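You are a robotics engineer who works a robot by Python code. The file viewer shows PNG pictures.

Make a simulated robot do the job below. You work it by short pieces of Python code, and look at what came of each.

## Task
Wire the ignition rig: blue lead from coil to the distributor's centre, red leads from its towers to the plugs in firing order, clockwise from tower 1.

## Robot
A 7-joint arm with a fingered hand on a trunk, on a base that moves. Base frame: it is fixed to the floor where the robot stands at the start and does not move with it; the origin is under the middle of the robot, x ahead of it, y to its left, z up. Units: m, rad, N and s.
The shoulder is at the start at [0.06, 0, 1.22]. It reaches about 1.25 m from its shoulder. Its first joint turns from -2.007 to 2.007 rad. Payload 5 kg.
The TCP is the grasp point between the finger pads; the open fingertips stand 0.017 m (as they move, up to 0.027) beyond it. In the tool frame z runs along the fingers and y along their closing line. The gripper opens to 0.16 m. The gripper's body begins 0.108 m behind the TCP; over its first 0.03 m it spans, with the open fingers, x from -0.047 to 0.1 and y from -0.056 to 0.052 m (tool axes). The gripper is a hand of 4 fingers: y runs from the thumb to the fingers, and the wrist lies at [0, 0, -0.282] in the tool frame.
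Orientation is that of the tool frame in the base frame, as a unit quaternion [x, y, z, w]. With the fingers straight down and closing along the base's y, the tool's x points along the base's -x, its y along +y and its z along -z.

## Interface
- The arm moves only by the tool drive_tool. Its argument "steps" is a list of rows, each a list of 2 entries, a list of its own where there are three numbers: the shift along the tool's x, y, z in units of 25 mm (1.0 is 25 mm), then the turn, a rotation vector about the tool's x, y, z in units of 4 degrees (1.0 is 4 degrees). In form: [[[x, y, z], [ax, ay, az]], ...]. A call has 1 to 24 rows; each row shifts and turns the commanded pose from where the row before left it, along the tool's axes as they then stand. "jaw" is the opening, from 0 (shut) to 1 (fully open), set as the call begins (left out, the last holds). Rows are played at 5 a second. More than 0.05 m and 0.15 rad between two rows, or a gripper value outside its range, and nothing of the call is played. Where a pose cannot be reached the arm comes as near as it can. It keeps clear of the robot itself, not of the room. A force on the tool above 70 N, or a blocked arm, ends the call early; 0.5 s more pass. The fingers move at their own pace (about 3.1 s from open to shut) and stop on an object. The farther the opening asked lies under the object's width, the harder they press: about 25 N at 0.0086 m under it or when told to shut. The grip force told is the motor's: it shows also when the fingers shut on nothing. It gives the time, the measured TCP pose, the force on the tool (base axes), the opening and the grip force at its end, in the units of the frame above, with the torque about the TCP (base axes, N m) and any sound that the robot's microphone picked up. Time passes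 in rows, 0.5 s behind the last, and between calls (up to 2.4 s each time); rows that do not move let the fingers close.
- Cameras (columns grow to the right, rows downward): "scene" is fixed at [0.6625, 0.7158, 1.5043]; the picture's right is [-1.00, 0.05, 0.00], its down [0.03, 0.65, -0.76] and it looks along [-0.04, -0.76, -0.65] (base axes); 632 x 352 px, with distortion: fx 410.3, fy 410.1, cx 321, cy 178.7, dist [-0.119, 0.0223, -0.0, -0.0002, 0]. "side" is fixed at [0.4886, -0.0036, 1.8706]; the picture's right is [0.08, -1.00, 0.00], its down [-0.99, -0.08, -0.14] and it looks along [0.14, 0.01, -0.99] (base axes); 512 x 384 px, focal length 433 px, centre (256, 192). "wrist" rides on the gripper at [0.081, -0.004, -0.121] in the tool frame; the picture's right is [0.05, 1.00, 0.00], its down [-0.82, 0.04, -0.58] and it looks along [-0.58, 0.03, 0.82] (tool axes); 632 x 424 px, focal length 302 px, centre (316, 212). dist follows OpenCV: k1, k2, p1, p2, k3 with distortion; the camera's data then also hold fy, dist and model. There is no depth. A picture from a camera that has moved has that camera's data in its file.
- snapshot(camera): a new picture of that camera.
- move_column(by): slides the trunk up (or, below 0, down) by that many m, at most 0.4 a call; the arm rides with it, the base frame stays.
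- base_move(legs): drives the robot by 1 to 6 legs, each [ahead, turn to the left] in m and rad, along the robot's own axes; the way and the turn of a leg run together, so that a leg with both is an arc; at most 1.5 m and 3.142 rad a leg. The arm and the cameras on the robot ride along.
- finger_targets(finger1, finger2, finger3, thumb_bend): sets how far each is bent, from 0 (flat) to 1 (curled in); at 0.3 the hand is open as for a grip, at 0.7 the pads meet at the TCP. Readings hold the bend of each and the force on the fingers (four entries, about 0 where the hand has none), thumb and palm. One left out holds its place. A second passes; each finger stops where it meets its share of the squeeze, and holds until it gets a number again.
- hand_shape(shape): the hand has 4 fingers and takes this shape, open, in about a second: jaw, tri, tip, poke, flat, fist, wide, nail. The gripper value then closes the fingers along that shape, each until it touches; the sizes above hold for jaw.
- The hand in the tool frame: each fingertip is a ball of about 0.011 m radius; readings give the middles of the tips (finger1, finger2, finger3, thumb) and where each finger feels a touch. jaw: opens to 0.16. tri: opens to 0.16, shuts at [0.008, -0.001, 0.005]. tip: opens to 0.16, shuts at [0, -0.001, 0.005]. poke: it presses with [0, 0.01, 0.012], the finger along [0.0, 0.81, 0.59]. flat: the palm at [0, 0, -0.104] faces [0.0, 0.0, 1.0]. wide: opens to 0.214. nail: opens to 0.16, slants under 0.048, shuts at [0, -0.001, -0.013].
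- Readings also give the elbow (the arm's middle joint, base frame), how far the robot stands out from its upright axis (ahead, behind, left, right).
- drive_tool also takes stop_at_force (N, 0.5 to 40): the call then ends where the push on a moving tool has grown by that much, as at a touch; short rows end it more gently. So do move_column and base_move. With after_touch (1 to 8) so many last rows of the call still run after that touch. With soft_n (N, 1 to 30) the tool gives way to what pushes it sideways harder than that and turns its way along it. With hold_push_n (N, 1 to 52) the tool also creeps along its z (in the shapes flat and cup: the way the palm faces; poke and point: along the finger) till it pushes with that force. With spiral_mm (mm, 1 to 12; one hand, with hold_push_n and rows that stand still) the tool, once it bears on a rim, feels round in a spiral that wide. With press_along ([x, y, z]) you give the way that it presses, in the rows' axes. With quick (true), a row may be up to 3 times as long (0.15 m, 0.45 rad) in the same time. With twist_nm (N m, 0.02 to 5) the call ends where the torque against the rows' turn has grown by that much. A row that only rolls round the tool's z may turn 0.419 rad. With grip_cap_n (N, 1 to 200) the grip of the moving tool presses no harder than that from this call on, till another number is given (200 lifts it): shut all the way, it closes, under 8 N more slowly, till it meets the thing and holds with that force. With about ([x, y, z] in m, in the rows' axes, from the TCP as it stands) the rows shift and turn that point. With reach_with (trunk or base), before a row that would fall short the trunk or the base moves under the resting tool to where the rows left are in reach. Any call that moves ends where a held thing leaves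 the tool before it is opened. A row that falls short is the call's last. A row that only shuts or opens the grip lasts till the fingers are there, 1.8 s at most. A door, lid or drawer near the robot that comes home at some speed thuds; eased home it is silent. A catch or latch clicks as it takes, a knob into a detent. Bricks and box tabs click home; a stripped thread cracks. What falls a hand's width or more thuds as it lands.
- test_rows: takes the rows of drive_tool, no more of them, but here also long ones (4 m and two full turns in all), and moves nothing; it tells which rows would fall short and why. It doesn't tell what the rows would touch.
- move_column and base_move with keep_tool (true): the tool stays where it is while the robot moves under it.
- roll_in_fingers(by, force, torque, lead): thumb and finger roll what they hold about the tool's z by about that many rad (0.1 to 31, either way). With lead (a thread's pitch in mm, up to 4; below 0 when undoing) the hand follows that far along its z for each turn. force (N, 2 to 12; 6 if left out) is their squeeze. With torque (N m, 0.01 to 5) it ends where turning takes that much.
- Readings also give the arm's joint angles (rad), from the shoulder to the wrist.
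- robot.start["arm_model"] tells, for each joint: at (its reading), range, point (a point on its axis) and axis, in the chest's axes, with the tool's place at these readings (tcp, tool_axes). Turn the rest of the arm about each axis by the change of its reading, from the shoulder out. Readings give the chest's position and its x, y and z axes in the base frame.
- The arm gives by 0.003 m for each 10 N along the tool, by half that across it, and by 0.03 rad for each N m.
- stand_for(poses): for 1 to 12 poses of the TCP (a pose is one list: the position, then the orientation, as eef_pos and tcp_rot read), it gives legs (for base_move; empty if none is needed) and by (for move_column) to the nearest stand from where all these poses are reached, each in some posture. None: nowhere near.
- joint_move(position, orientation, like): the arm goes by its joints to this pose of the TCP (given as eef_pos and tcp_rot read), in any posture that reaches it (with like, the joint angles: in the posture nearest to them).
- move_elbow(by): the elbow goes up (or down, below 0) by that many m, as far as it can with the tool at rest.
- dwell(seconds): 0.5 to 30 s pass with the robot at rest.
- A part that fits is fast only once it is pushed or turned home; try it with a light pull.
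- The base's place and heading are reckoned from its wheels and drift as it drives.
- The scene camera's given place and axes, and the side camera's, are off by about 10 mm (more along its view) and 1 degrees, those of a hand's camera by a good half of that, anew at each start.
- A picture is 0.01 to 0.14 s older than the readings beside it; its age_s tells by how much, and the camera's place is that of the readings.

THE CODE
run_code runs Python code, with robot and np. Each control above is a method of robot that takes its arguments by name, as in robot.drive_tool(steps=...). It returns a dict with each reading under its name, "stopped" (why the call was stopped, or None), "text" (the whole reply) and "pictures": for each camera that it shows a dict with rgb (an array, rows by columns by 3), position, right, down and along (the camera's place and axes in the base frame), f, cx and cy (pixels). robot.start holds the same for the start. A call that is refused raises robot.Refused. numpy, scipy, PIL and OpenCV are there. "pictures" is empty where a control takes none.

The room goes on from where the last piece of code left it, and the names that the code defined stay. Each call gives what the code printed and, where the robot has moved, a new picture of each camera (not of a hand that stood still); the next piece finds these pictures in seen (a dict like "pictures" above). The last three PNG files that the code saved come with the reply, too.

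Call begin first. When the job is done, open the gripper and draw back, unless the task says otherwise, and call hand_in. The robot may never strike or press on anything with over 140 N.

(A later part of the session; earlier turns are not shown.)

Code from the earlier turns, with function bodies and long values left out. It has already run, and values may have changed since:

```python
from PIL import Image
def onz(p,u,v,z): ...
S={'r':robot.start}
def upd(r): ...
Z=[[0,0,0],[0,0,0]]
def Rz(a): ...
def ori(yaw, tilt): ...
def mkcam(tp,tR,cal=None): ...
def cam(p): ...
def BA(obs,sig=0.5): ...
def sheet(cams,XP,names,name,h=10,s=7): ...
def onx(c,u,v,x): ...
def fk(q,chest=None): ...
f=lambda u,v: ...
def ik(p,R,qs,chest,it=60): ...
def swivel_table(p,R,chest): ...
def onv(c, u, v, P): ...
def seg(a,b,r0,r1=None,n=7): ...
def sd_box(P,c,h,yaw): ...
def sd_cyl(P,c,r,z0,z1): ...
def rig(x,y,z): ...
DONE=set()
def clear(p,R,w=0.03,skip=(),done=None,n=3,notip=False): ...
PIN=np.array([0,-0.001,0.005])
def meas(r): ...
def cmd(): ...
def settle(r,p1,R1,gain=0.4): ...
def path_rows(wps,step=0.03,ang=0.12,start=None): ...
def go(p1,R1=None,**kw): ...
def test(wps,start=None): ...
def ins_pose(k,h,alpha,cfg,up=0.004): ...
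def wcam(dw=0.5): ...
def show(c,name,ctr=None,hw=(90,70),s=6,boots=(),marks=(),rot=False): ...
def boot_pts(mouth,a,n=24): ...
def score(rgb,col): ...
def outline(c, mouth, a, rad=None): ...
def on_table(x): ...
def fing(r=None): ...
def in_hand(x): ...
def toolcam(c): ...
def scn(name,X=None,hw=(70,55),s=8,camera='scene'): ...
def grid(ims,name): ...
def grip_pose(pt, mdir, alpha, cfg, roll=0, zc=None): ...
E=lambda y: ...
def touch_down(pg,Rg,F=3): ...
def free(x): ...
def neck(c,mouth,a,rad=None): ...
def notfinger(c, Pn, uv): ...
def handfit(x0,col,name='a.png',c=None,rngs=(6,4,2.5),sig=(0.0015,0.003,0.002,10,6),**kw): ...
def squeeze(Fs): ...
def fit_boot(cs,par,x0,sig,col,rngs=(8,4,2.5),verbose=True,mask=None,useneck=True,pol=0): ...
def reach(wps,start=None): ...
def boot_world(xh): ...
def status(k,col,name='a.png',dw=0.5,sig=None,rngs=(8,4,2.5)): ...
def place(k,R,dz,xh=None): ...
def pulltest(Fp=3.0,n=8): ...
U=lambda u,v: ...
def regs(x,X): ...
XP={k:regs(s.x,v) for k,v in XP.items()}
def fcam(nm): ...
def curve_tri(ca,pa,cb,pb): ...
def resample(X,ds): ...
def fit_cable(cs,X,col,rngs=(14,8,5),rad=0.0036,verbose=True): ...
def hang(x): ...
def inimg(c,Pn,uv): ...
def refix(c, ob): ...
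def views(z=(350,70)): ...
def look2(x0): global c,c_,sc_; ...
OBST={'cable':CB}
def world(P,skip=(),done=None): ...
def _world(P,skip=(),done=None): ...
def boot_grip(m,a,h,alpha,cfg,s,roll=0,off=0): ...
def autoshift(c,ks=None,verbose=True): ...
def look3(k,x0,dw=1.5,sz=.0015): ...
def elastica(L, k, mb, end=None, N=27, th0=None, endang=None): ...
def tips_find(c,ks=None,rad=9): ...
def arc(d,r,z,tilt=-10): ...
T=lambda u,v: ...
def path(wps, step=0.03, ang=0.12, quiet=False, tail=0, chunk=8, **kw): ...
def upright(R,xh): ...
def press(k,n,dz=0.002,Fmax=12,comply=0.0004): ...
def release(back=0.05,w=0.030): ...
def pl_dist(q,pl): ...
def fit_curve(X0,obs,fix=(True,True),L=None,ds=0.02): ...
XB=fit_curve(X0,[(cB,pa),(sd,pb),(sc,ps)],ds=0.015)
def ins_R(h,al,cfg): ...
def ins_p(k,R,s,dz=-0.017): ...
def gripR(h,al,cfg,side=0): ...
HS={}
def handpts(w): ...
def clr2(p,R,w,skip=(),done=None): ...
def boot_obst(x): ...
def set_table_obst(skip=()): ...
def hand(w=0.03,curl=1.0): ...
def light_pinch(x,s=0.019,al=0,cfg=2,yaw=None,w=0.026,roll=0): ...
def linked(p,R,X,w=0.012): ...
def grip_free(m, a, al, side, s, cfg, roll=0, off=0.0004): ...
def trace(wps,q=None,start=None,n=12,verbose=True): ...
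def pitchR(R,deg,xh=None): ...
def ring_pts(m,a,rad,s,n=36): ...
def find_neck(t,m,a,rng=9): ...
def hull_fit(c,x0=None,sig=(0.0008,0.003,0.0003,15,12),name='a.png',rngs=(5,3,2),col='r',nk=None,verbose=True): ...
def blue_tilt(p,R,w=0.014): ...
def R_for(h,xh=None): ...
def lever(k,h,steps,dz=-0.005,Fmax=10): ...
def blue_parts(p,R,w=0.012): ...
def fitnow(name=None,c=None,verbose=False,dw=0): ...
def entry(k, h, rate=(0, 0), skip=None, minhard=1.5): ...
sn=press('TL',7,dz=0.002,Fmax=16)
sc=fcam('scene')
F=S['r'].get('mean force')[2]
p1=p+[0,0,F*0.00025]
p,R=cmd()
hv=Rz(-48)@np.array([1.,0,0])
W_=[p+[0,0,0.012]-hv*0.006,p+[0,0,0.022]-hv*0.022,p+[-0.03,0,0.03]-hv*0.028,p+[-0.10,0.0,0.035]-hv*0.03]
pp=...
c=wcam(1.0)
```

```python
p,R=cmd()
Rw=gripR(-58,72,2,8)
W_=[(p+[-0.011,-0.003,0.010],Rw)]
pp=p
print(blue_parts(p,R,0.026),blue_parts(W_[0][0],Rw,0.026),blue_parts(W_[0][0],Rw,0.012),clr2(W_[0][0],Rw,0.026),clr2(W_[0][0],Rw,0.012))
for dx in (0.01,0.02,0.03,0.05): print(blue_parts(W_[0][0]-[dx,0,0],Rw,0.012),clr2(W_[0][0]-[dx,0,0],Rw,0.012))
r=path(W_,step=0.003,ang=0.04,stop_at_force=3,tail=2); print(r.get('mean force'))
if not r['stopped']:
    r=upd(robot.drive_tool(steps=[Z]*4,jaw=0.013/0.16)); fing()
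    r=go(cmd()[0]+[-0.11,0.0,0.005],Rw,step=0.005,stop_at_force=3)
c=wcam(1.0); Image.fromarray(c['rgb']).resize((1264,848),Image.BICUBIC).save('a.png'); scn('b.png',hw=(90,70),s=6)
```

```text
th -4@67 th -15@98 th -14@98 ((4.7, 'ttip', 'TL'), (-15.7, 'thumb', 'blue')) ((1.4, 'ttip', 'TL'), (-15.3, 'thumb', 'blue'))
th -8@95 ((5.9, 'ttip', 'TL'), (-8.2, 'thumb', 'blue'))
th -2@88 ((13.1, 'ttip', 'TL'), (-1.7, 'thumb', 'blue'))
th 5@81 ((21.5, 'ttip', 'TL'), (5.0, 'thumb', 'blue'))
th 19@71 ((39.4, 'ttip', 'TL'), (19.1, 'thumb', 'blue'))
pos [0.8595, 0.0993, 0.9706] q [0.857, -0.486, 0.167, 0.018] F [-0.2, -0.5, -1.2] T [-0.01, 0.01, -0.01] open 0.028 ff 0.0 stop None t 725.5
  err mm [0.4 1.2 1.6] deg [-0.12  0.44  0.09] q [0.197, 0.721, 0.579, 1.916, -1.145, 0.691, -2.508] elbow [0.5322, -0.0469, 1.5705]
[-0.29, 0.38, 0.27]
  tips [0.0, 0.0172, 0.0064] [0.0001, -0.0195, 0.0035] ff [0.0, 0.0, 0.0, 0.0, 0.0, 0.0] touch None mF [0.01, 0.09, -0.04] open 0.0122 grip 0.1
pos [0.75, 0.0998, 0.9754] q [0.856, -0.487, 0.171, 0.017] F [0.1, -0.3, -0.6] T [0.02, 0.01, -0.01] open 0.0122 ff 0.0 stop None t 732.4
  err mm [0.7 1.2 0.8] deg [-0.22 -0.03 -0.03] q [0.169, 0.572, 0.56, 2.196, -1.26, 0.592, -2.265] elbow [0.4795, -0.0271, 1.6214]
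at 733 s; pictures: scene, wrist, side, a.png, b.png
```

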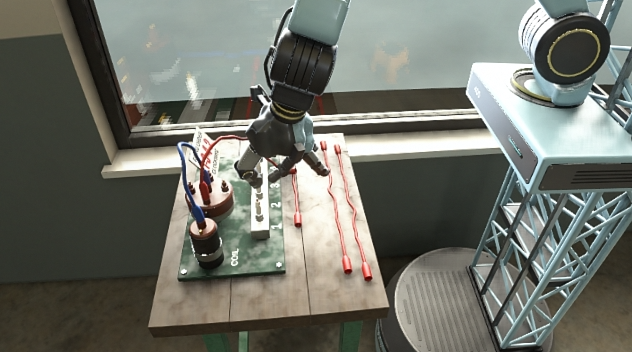

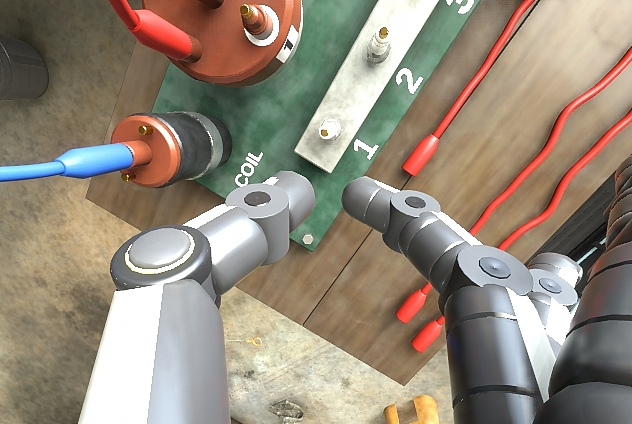

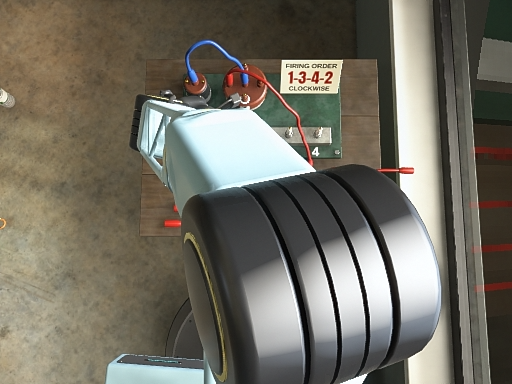

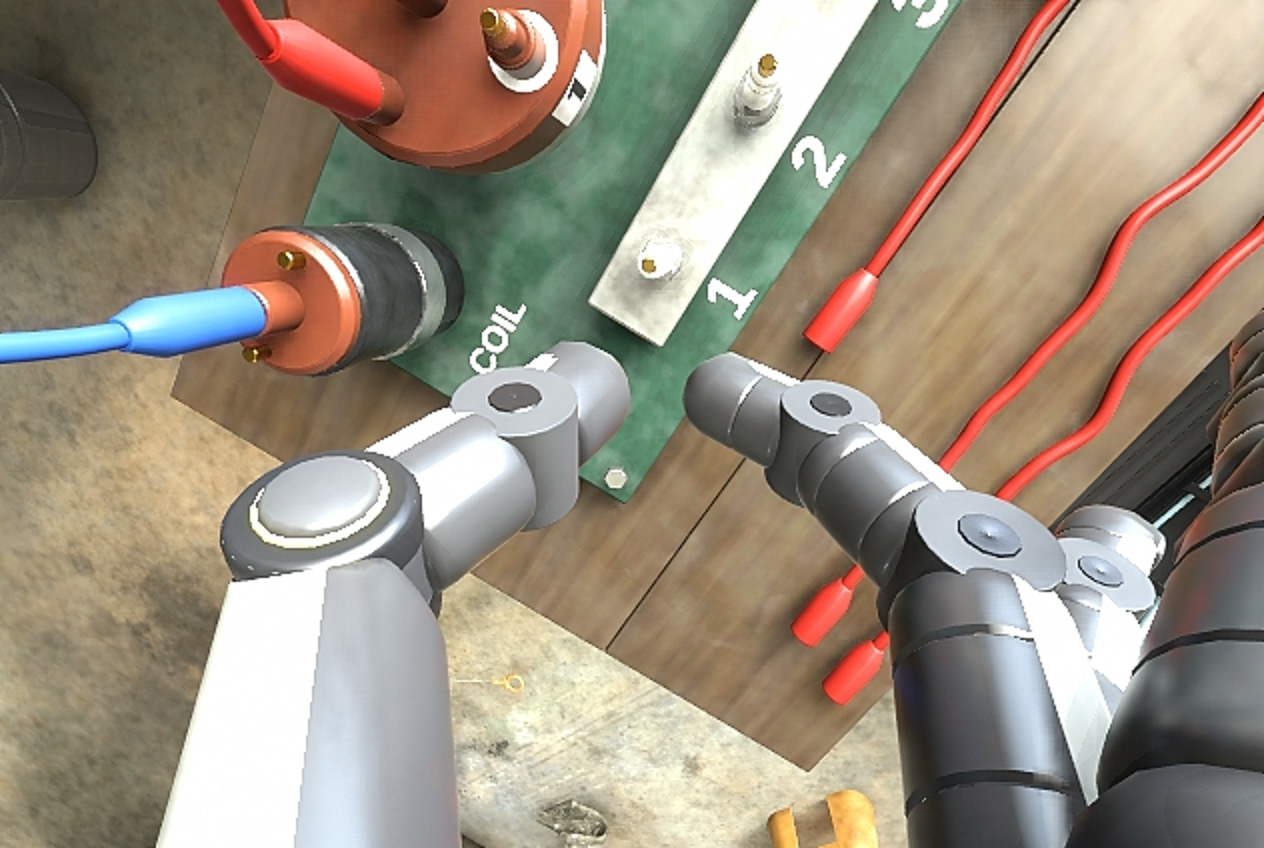

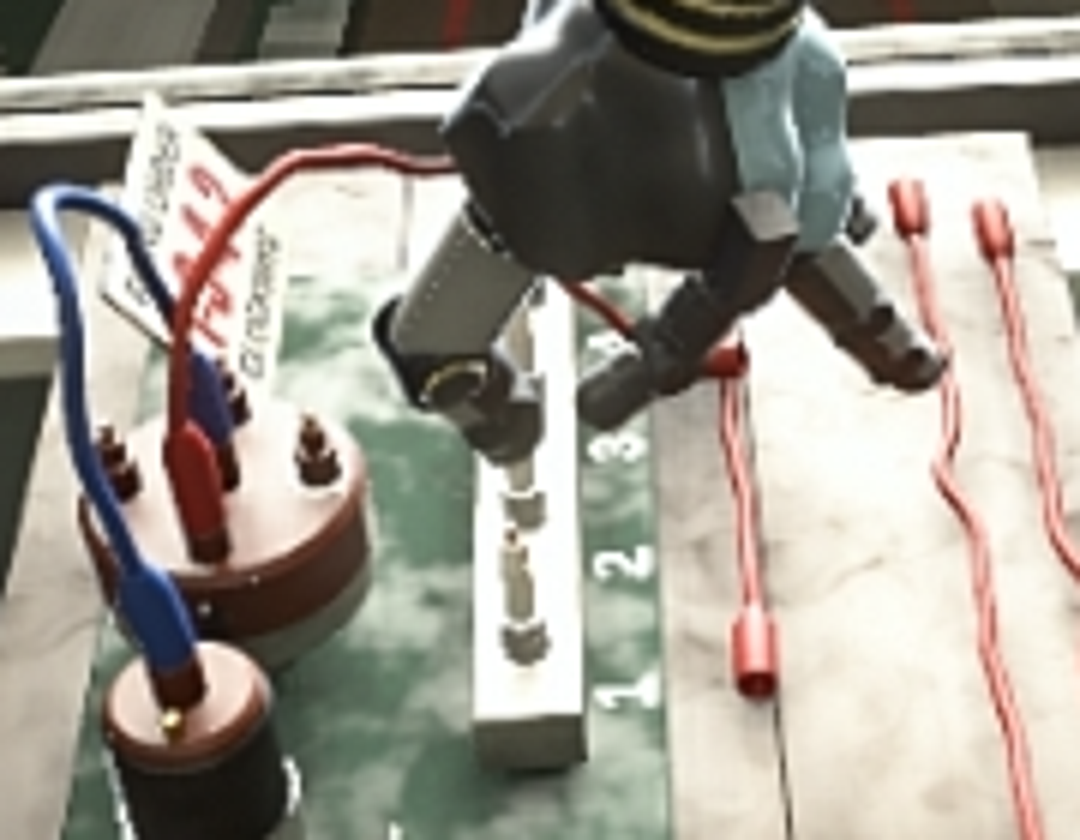

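```python
r=path([(np.array([0.64,0.16,0.99]),ori(100,-5)),(np.array([0.60,0.2,1.0]),ori(20,0)),(np.array([0.60,0.16,0.97]),ori(-55,25))])
cA=wcam(0.8); sd=fcam('side'); sc=fcam('scene')
r=upd(robot.drive_tool(steps=[Z],jaw=0.03/0.16))
r=path([(np.array([0.62,-0.10,0.93]),ori(0,25))])
cB2=wcam(0.8)
Image.fromarray(cB2['rgb']).resize((1264,848),Image.BICUBIC).save('a.png')
show(sd,'b.png',ctr=(265,115),hw=(90,80),s=6); show(sc,'c.png',ctr=(245,180),hw=(80,65),s=7)
```

```text
pos [0.5993, 0.1615, 0.9707] q [0.452, 0.866, -0.099, 0.191] F [0.7, -0.3, 0.6] T [0.01, 0.01, 0.01] open 0.0122 ff 0.1 stop None t 741.0
  err mm [-0.7  1.5  0.7] deg [ 0.17  0.04 -0.11] q [-0.949, 0.473, -0.354, 2.384, -0.731, 0.417, 0.709] elbow [0.3447, 0.2028, 1.6474]
  >> ['out of reach, approached as far as the arm can: row 4 (row 4: joint 4 at its end (1 is at the shoulder); short by 0.021 m and 0.07 rad)']
pos [0.6107, 0.066, 0.9561] q [0.293, 0.932, -0.067, 0.203] F [-0.6, 0.3, -0.5] T [-0.03, 0.0, 0.0] open 0.0283 ff 0.1 stop None t 744.1
  err mm [ -9.3 166.   26.1] deg [ -0.23   0.41 -34.98] q [-1.241, 0.663, -0.962, 2.557, -1.194, -0.166, 0.696] elbow [0.3198, 0.2979, 1.5972]
b.png origin 175 35 scale 6
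c.png origin 165 115 scale 7
at 745 s; pictures: scene, wrist, side, a.png, b.png, c.png
```

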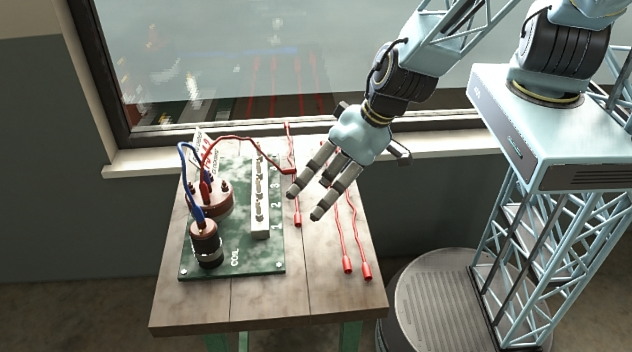

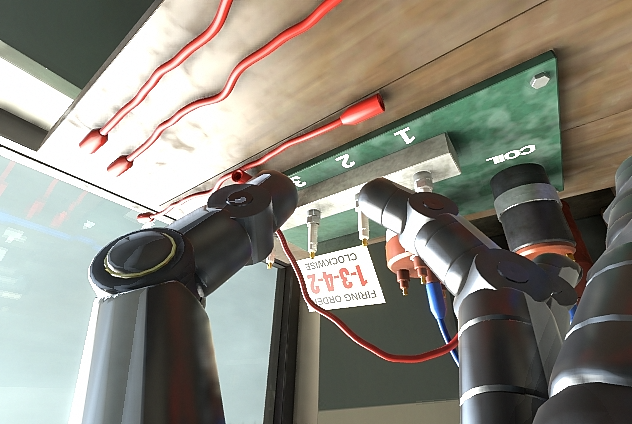

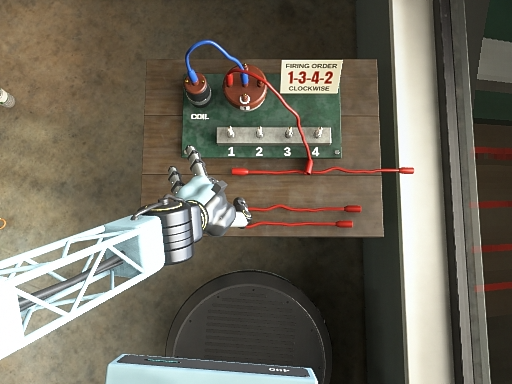

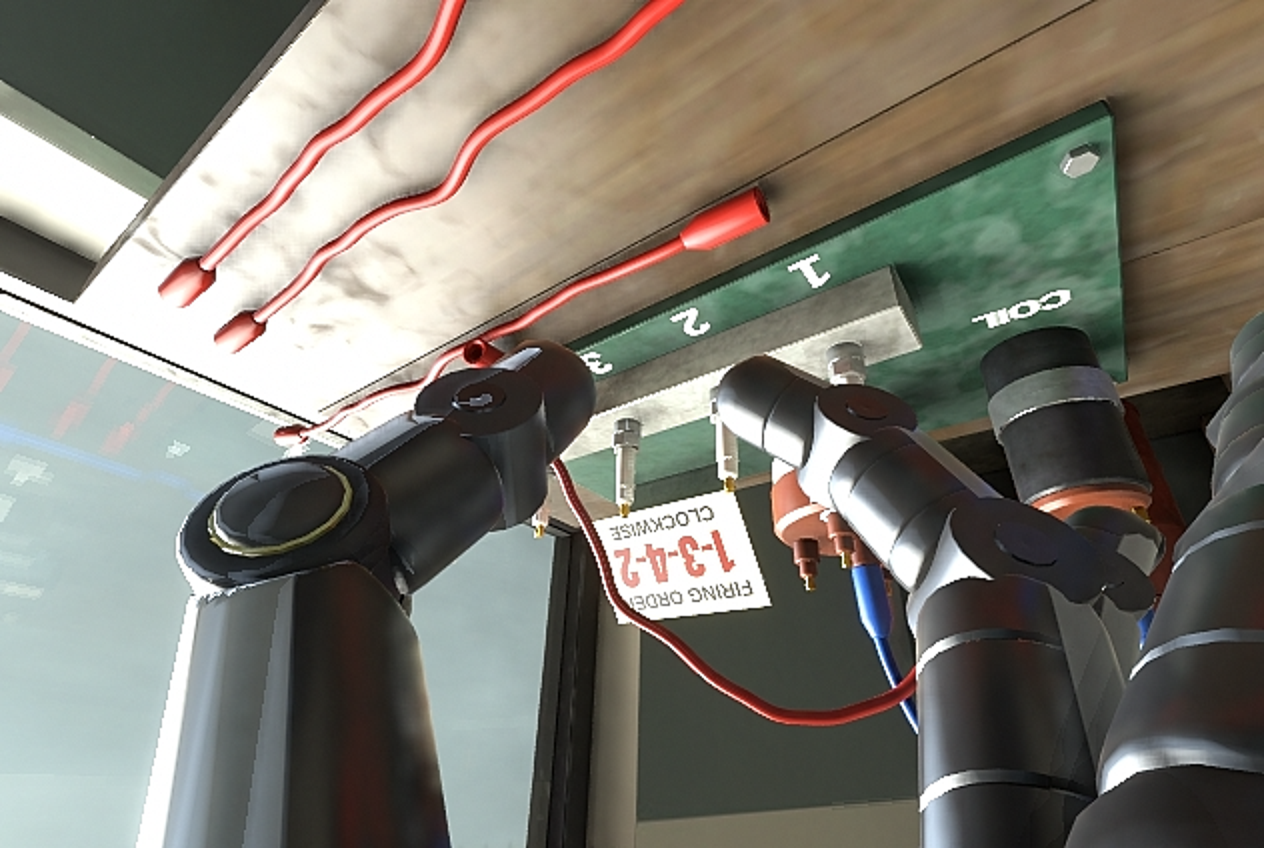

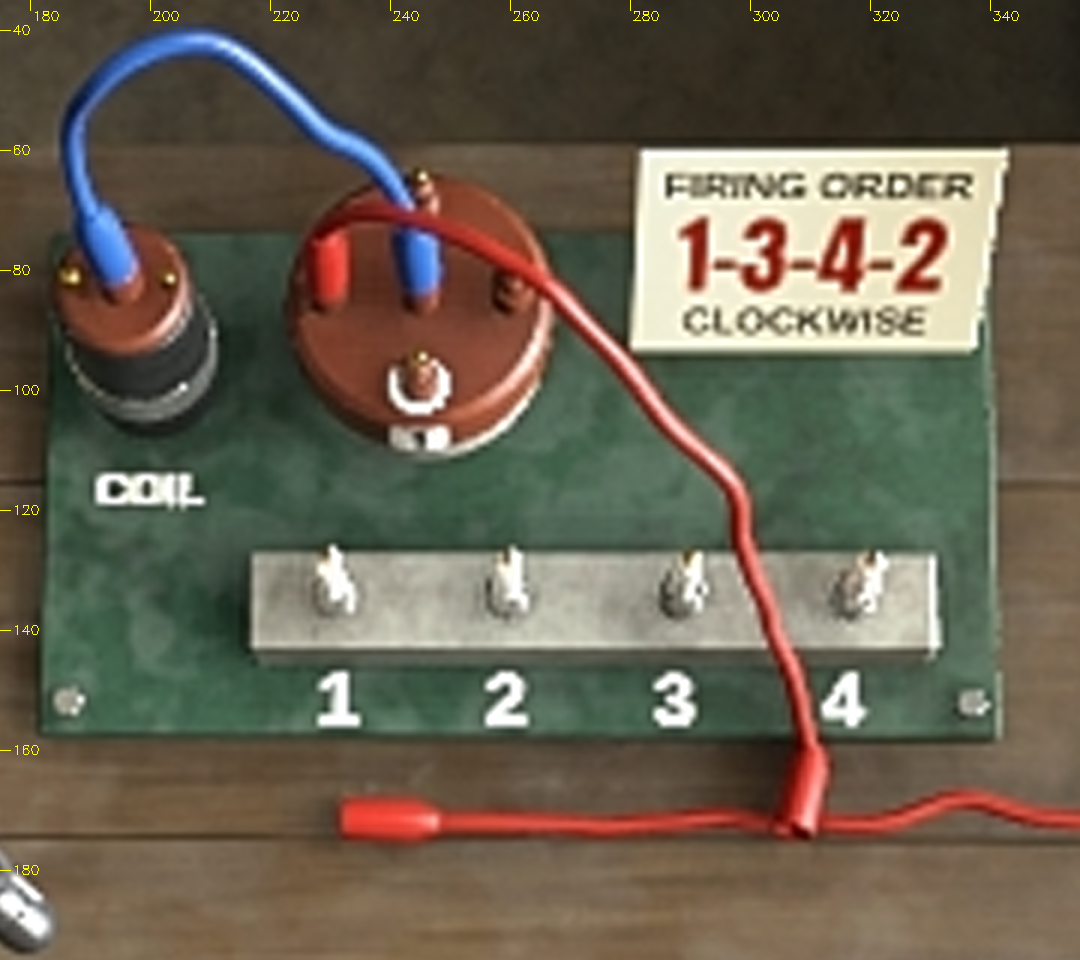

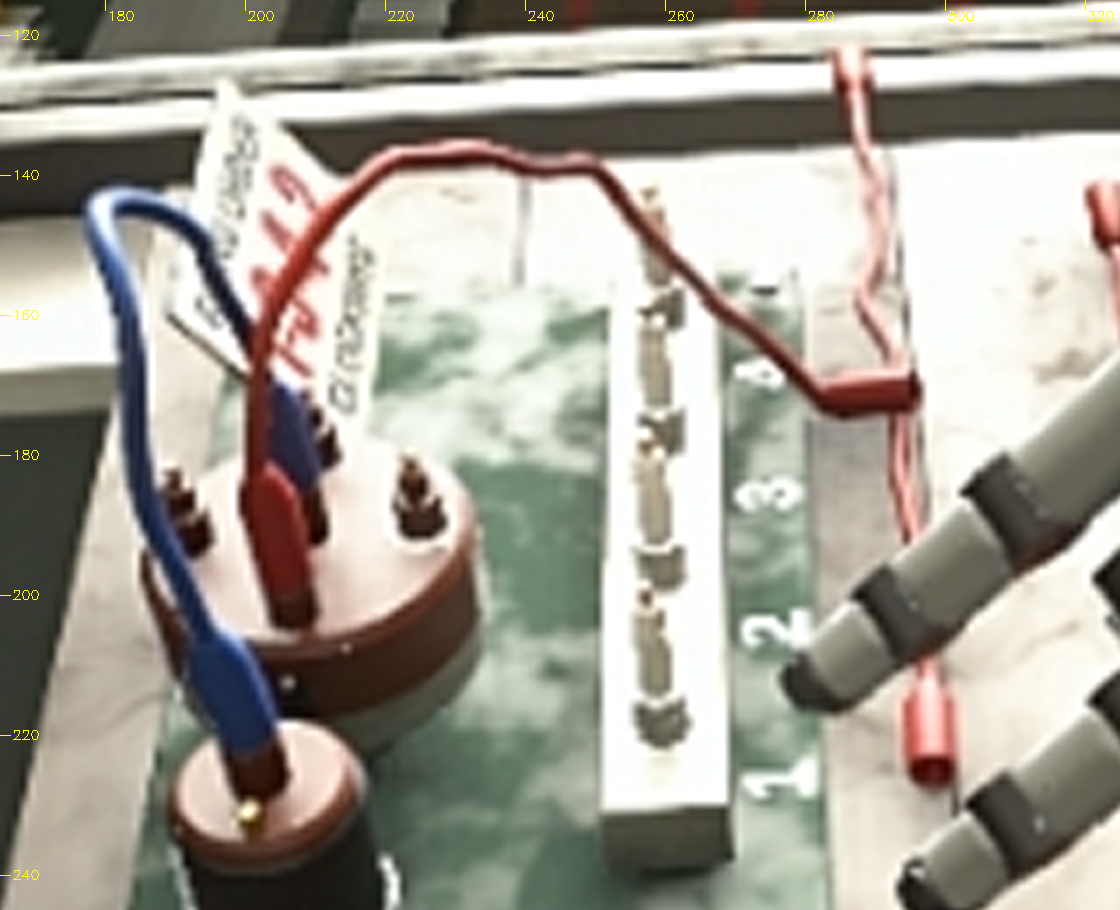

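```python
ps=[(202,181),(202,170),(204,158),(209,147),(218,139),(228,137),(238,138),(249,139),(256,146),(266,158),(275,165),(282,172)]
pb=[(229,74),(233,71),(241,70.5),(253,75),(265,81.5),(276,93),(287,106),(297,116),(299,126),(305,142),(310,158)]
pw=[(278,230),(290,255),(305,295),(325,312),(360,342),(400,358),(440,352),(457,340)]
X0=[XP['TL']+[0,0,.023],(.87,.07,1.0),(.84,.02,1.03),(.81,-.04,1.0),(.78,-.09,.92),(.74,-.118,.81)]
XR2=fit_curve(X0,[(sc,ps),(sd,pb),(cB2,pw)],fix=(True,False),ds=0.02); print(XR2.round(3))
pb=[(245,72),(241,67),(237,61),(229,57),(221,48),(211,42),(203,42),(194,47),(187,54),(186.5,62),(189,69)]
ps=[(202,166),(196,155),(192,147),(184,143.5),(179,146),(182,157),(184,170),(185,183),(189,195),(194,206)]
XB=fit_curve(XB+np.outer(np.clip(XB[:,2]-.965,0,1)*.25,[1,0,0]),[(sd,pb),(sc,ps)],ds=0.015,L=0.277); print(XB.round(3)[::2])
OBST['blue']=resample(XB,0.004); OBST['r2']=resample(XR2,0.004)
ph=np.array([0.69,-0.115,0.875]); Rh=ori(0,-5); print(clr2(ph,Rh,0.03))
wps=[(np.array([0.64,0.04,0.96]),ori(-20,0)),(np.array([0.66,-0.10,0.93]),Rh),(ph,Rh)]
if reach(wps): r=path(wps)
c4=wcam(0.8)
x2R=fit_boot([c4,sd],free,[0.70,-0.115,0.816,172,-10],[.006,.006,.004,15,10],'r',rngs=(12,7,4,2.5),mask=inimg); print(free(x2R))
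show(c4,'a.png',ctr=(326,150),hw=(110,90),s=5,boots=[free(x2R)])
```

```text
len 0.385 [np.float64(1.5), np.float64(1.2), np.float64(1.2)]
[[ 0.88   0.089  0.953]
 [ 0.882  0.08   0.969]
 [ 0.88   0.069  0.984]
 [ 0.876  0.055  0.995]
 [ 0.87   0.04   1.004]
 [ 0.861  0.024  1.007]
 [ 0.853  0.008  1.006]
 [ 0.842 -0.006  1.003]
 [ 0.831 -0.018  0.995]
 [ 0.822 -0.03   0.985]
 [ 0.814 -0.042  0.973]
 [ 0.807 -0.055  0.962]
 [ 0.799 -0.068  0.953]
 [ 0.791 -0.076  0.938]
 [ 0.785 -0.078  0.921]
 [ 0.779 -0.084  0.905]
 [ 0.773 -0.09   0.889]
 [ 0.766 -0.096  0.873]
 [ 0.758 -0.102  0.858]
 [ 0.75  -0.109  0.843]
 [ 0.742 -0.115  0.827]
 [ 0.734 -0.12   0.811]]
len 0.279 [np.float64(1.2), np.float64(0.9)]
[[0.883 0.052 0.961]
 [0.886 0.059 0.989]
 [0.887 0.069 1.016]
 [0.884 0.084 1.041]
 [0.892 0.1   1.064]
 [0.895 0.125 1.077]
 [0.886 0.15  1.064]
 [0.885 0.166 1.039]
 [0.883 0.173 1.01 ]
 [0.88  0.174 0.981]]
((39.1, 'f3', 'block'), (50.2, 'f3', 'r2'))
pos [0.6908, -0.1143, 0.8747] q [-0.003, 0.999, 0.0, -0.042] F [-0.1, -0.4, -0.2] T [-0.02, 0.0, 0.01] open 0.0283 ff 0.0 stop None t 748.6
  err mm [ 0.8  0.7 -0.3] deg [ 0.01 -0.19  0.34] q [-0.419, 0.885, -0.775, 2.105, -2.145, -0.682, 0.499] elbow [0.5626, 0.1383, 1.5132]
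fit [  0.6977  -0.1115   0.8129 165.3395 -10.3424] n [27, 30] [7, 9] med px 0.56
(array([ 0.6977, -0.1115,  0.8129]), array([-0.9517,  0.249 ,  0.1795]))
a.png origin 216 60 scale 5
at 749 s; pictures: scene, wrist, side, a.png
```

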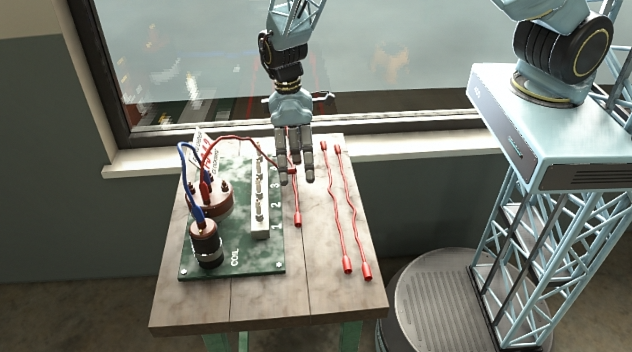

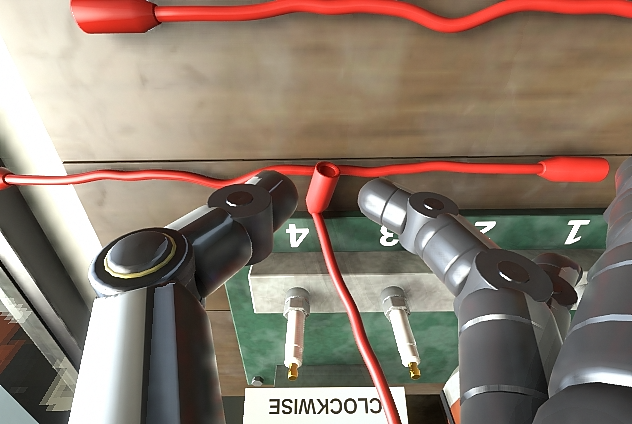

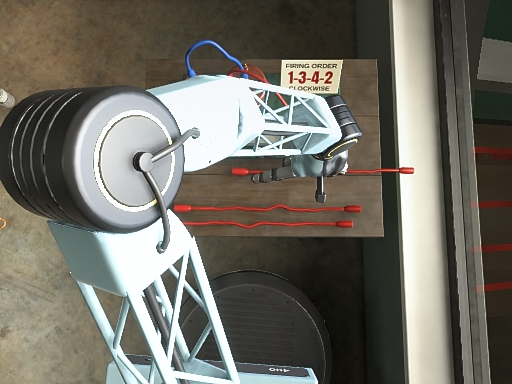

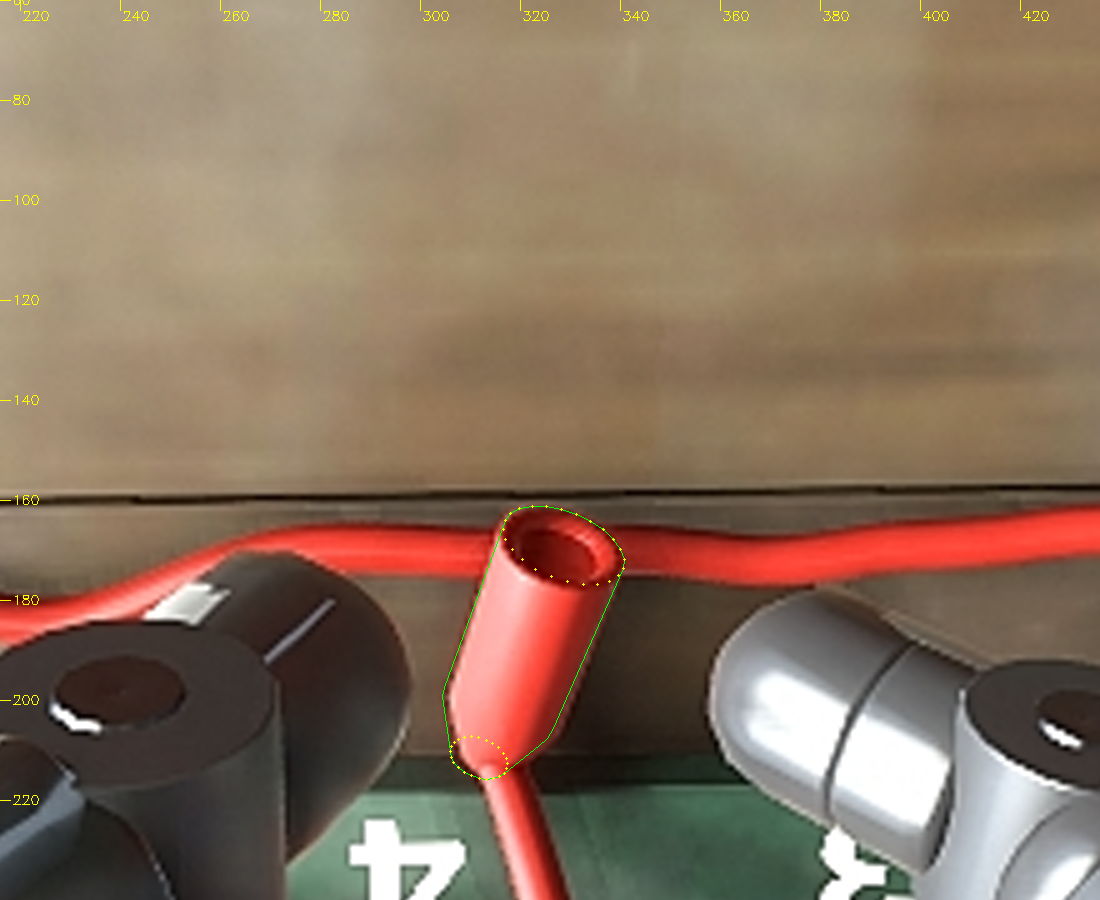

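```python
pl=[(8,179),(60,181),(110,175),(160,178),(215,184),(245,178),(275,168),(310,170),(345,172),(375,173),(410,168),(450,166),(500,169),(545,168)]
X1=np.array([onz(c4,u,v,0.8036) for u,v in pl]); print(X1.round(3)[3:10]); OBST['r1']=resample(X1,0.003)
print(onz(c4,340,218,0.81),onz(c4,340,210,0.80))
x2R=fit_boot([c4],free,[0.6977,-0.1115,0.8155,165,-14],[.004,.004,.001,10,4],'r',rngs=(5,3,2),mask=inimg); m,a=free(x2R); print(m,a,m-a*0.02)
S['curl']=0.5; HS.clear()
for cfg in (1,2):
  for yaw in (172,180):
    for tl in (0,8,16,24):
        pg,Rg=grip_pose(m-a*0.021,yaw,tl,cfg); print(cfg,yaw,tl,'off',round((pg+Rg@PIN-(m-a*0.021))[2]*1000,1),clear(pg,Rg,0.025,notip=True,n=3))
```

```text
[[ 0.714 -0.231  0.804]
 [ 0.717 -0.192  0.804]
 [ 0.711 -0.17   0.804]
 [ 0.703 -0.149  0.804]
 [ 0.703 -0.124  0.804]
 [ 0.703 -0.099  0.804]
 [ 0.703 -0.078  0.804]]
[ 0.7377 -0.1004  0.81  ] [ 0.7367 -0.0998  0.8   ]
fit [  0.6968  -0.1119   0.8157 166.0888 -12.3071] n [28] [6] med px 0.23
[ 0.6968 -0.1119  0.8157] [-0.9484  0.2349  0.2132] [ 0.7158 -0.1166  0.8114]
1 172 0 off 2.1 [(-15.0, 'f3', 'block'), (-1.6, 'f3', 'P2'), (-1.1, 'ttip', 'r1')]
1 172 8 off 3.0 [(-17.5, 'f3', 'block'), (-3.7, 'f3', 'P2'), (-3.2, 'palm', 'r2')]
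1 172 16 off 3.6 [(-19.5, 'f3', 'block'), (-13.5, 'f3', 'r2'), (-10.8, 'f3', 'P3')]
1 172 24 off 3.9 [(-21.7, 'f3', 'block'), (-17.6, 'f3', 'P3'), (-9.4, 'f3', 'board')]
1 180 0 off 2.1 [(1.5, 'ttip', 'r1'), (1.8, 'f3', 'block'), (1.8, 'f3', 'board')]
1 180 8 off 3.0 [(-1.6, 'f3', 'board'), (-1.3, 'f3', 'block'), (0.2, 'palm', 'r2')]
1 180 16 off 3.6 [(-14.7, 'palm', 'r2'), (-11.2, 'f3', 'r2'), (-5.3, 'f3', 'block')]
1 180 24 off 3.9 [(-14.9, 'palm', 'r2'), (-14.1, 'f3', 'P3'), (-10.4, 'f3', 'block')]
2 172 0 off 2.1 [(-0.4, 'ftip', 'r1'), (3.8, 'ttip', 'r1'), (6.5, 'ttip', 'board')]
2 172 8 off 3.0 [(-4.3, 'palm', 'r2'), (-1.6, 'ftip', 'r1'), (3.8, 'ttip', 'r1')]
2 172 16 off 3.6 [(-6.6, 'palm', 'r2'), (-2.8, 'ftip', 'r1'), (2.4, 'ttip', 'r1')]
2 172 24 off 3.9 [(-9.0, 'palm', 'r2'), (-4.5, 'thumb', 'r2'), (-2.4, 'ftip', 'r1')]
2 180 0 off 2.1 [(1.1, 'ttip', 'r1'), (2.3, 'ftip', 'r1'), (9.8, 'ttip', 'board')]
2 180 8 off 3.0 [(0.2, 'ttip', 'r1'), (0.5, 'palm', 'r2'), (1.7, 'ftip', 'r1')]
2 180 16 off 3.6 [(-14.3, 'palm', 'r2'), (-1.2, 'ttip', 'r1'), (0.3, 'ftip', 'r1')]
2 180 24 off 3.9 [(-13.3, 'palm', 'r2'), (-1.6, 'ttip', 'r1'), (-0.5, 'ftip', 'r1')]
at 749 s; pictures: none, as the robot has not moved
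```

```python
pg,Rg=grip_pose(m-a*0.023,185,0,1); print(clear(pg,Rg,0.025,notip=True,n=4))
upd(robot.drive_tool(steps=[Z]*3,jaw=0.027/0.16,grip_cap_n=200))
go(pg+[0,0,0.02],Rg,quiet=True); go(pg+[0,0,0.004],Rg,step=0.005,quiet=True,stop_at_force=3)
r=go(pg+[0,0,-0.004],Rg,step=0.001,stop_at_force=2,quiet=True)
z0=cmd()[0][2]; S['cmd']=(np.r_[pg[:2],z0],Rg); print('touch dz mm',round((z0-pg[2])*1000,1),r.get('touch'))
r=upd(robot.drive_tool(steps=[Z]*8,jaw=0,grip_cap_n=3)); fing()
S['cfg']=1; c=wcam(0.5)
xh=handfit([0.003,0,0.023,-12,15],'r','a.png',c=c,sig=(0.002,0.003,0.003,10,10),rngs=(9,6,4,2.5))
p,R=cmd(); go(p+[-0.003,0,0.03],R,step=0.003,stop_at_force=4); fing()
c=wcam(0.5); xh=handfit(xh,'r','b.png',c=c,sig=(0.002,0.003,0.003,10,10),rngs=(9,6,4,2.5))
```

```text
[(1.7, 'ftip', 'r1'), (1.8, 'f3', 'board'), (4.7, 'ttip', 'r1'), (8.9, 'ttip', 'board')]
  >> ["stopped in row 5: the force on the tool changed by as much as was asked; the commanded pose now lies on the row's line, as far along as the tool got"]
touch dz mm 1.1 [None, None, None, [0.0013, -0.0293, 0.0185]]
  tips [0.0, 0.0161, 0.0068] [0.0006, -0.0174, 0.0036] ff [0.0, 1.9, 0.0, 0.0, 1.9, 0.0] touch [None, [0.0006, 0.0112, 0.0049], None, [-0.0009, -0.0063, 0.0052]] mF [-0.05, -0.16, 0.5] open 0.0119 grip 3.0
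fit [  0.0053   0.0017   0.0225 -19.4279  11.5791] n [21] [8] med px 0.41
a.png origin 236 130 scale 6
pos [0.7155, -0.116, 0.8487] q [-0.043, 0.999, 0.001, -0.001] F [0.0, 0.6, 0.0] T [0.03, 0.03, -0.03] open 0.0118 ff 2.6 stop None t 760.4
  err mm [-0.   0.3 -0.7] deg [ 0.11  0.12 -0.07] q [-0.335, 0.887, -0.665, 2.096, -2.035, -0.567, 0.325] elbow [0.575, 0.1091, 1.5082]
  tips [0.0, 0.0161, 0.0068] [0.0006, -0.0174, 0.0036] ff [0.0, 1.7, 0.0, 0.0, 1.7, 0.0] touch [None, [-0.0003, 0.0106, 0.0061], None, [-0.0012, -0.006, 0.005]] mF None open 0.0118 grip 2.6
fit [  0.0052   0.0024   0.0227 -17.1482   6.1331] n [18] [7] med px 0.27
b.png origin 236 130 scale 6
at 761 s; pictures: scene, wrist, side, a.png, b.png
```

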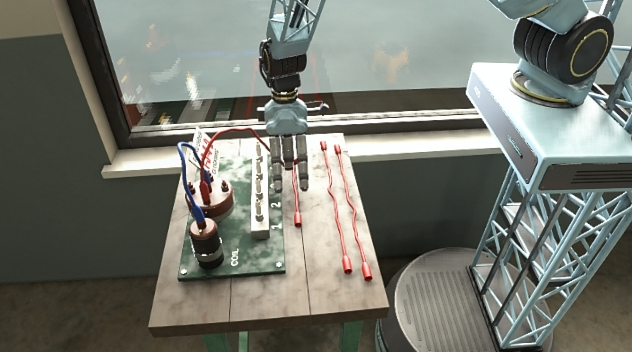

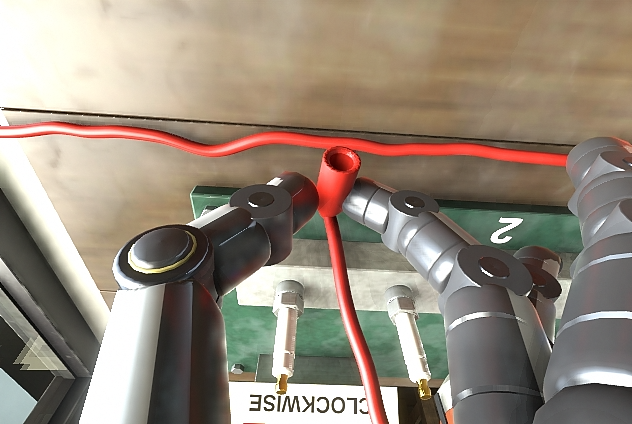

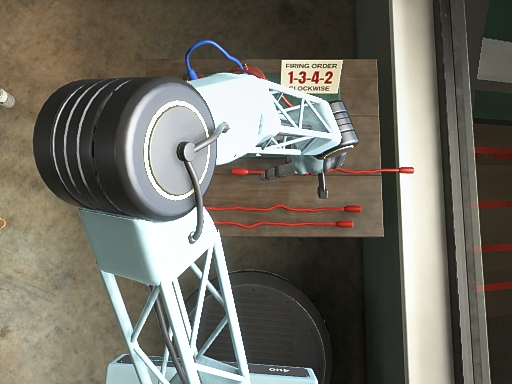

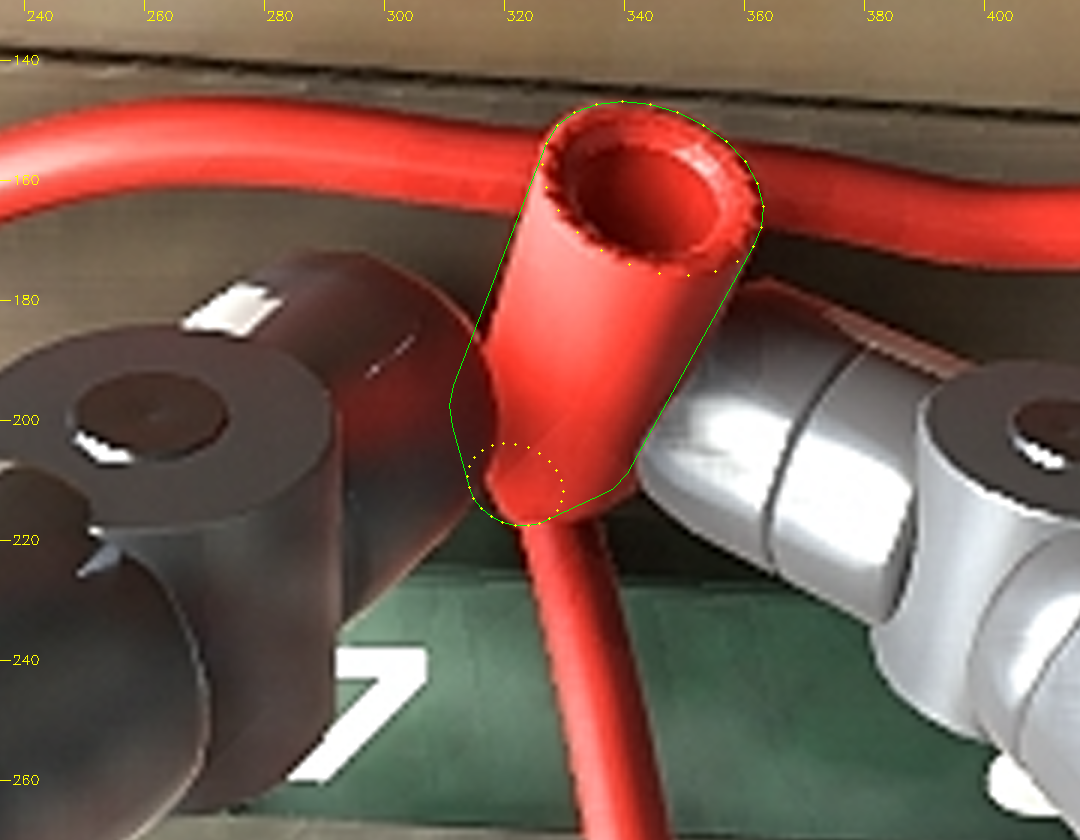

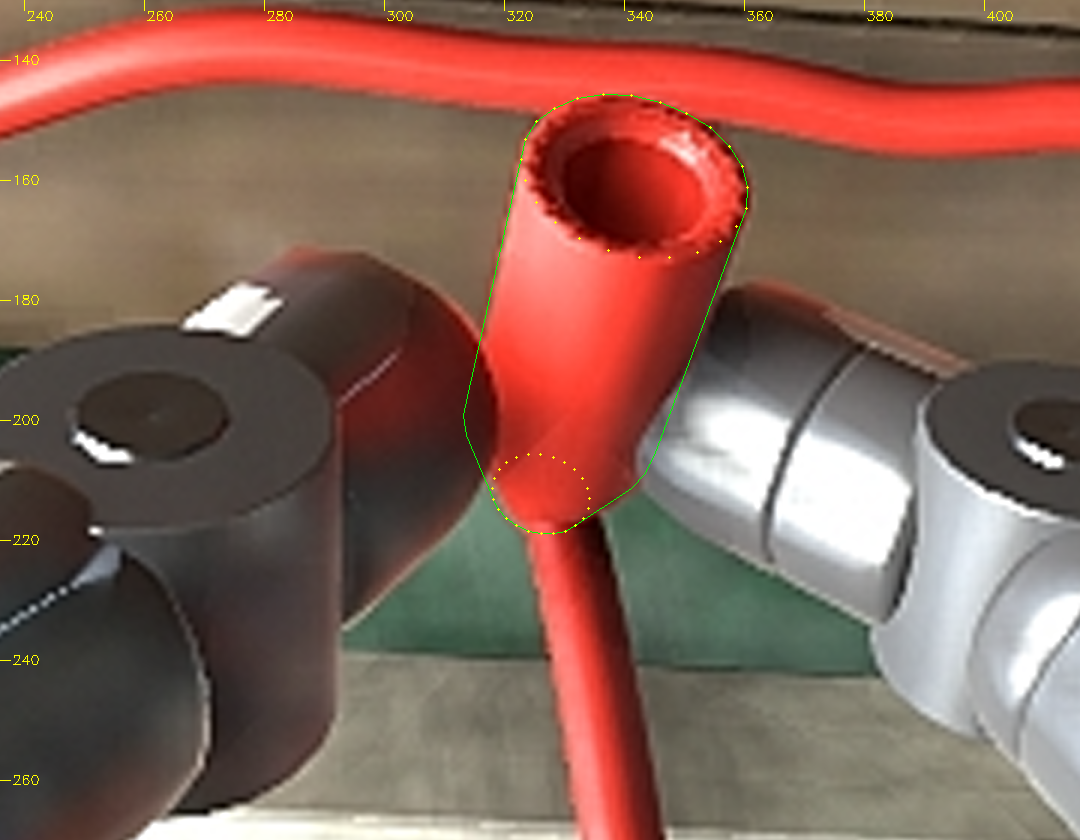

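```python
for F in (8,12):
    squeeze((F,)); c=wcam(0); xh=handfit(S['xh'],'r',None,c=c,sig=(0.002,0.003,0.002,10,10),rngs=(6,4,2.5))
for k in ('r2',): OBST.pop(k)
S['curl']=1.0; HS.clear()
Rl=ori(15,70); pl_=np.array([0.755,-0.072,0.935])
print(clr2(pl_,Rl,0.012), clr2(XP['P3']+[0.015,0.004,0.014],Rl,0.012,('P3',)))
p,R=cmd()
wps=[(np.array([0.715,-0.11,0.88]),ori(8,25)),(pl_,Rl)]
trace(wps+[(XP['P3']+[0,0,0.005],Rl)])
if reach(wps+[(XP['P3']+[0,0,0.0],Rl)]):
    r=path(wps,step=0.012,ang=0.07); fing()
    c=wcam(0.5); xh=handfit(S['xh'],'r','a.png',c=c,sig=(0.002,0.003,0.002,15,10),rngs=(12,8,4,2.5))
    scn('b.png',hw=(90,70),s=6)
```

```text
tips [-0.0009, 0.0155, 0.0063] [0.0006, -0.0174, 0.0036] ff [0.1, 6.4, 0.0, 0.0, 6.6, 0.0] touch [None, [0.0, 0.01, 0.005], None, [0.0007, -0.006, 0.0055]] mF [-0.37, -0.18, -0.23] open 0.0099 grip 8.0
fit [  0.0052   0.0022   0.0228 -17.8839   4.3345] n [19] [5] med px 0.33
  tips [-0.0005, 0.0149, 0.0045] [-0.0001, -0.016, 0.0041] ff [0.0, 10.9, 0.0, 0.1, 10.8, 0.0] touch [None, [-0.0001, 0.0105, 0.0056], None, [0.0008, -0.0061, 0.0049]] mF [-0.11, -0.16, -0.1] open 0.0104 grip 11.6
fit [  0.005    0.0023   0.0227 -17.62     4.8734] n [17] [6] med px 0.27
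((27.8, 'ftip', 'P3'), (90.7, 'f1', 'r1')) ((6.3, 'f1', 'P2'), (64.0, 'cam', 'r1'))
   [ 0.72 -0.11  0.88] q [-0.18  0.75 -0.53  2.37 -0.97 -0.58 -0.87] elbow [0.54 0.05 1.56] err 0.0
   [ 0.76 -0.07  0.94] q [-0.05  1.01 -0.45  2.48 -0.55 -1.66 -1.39] elbow [0.62 0.   1.45] err 0.0
   [ 0.79 -0.06  0.91] q [-0.06  1.06 -0.4   2.4  -0.48 -1.62 -1.38] elbow [0.64 0.01 1.43] err 0.0
pos [0.7555, -0.0719, 0.9341] q [-0.108, 0.811, 0.075, 0.57] F [-0.3, -0.5, 0.1] T [0.0, -0.04, -0.01] open 0.0105 ff 12.2 stop None t 769.6
  err mm [ 0.5  0.1 -0.9] deg [-0.03 -0.21  0.11] q [-0.023, 1.0, -0.422, 2.477, -0.555, -1.651, -1.41] elbow [0.6206, -0.0087, 1.4559]
  tips [-0.0005, 0.0149, 0.0045] [-0.0001, -0.016, 0.0041] ff [0.0, 10.7, 0.1, 0.0, 10.7, 0.0] touch [None, [0.0003, 0.0099, 0.0041], None, [0.0, -0.0066, 0.0052]] mF None open 0.0105 grip 12.2
fit [  0.0042   0.0026   0.023  -15.6075   3.4745] n [22] [7] med px 0.18
a.png origin 236 130 scale 6
at 770 s; pictures: scene, wrist, side, a.png, b.png
```

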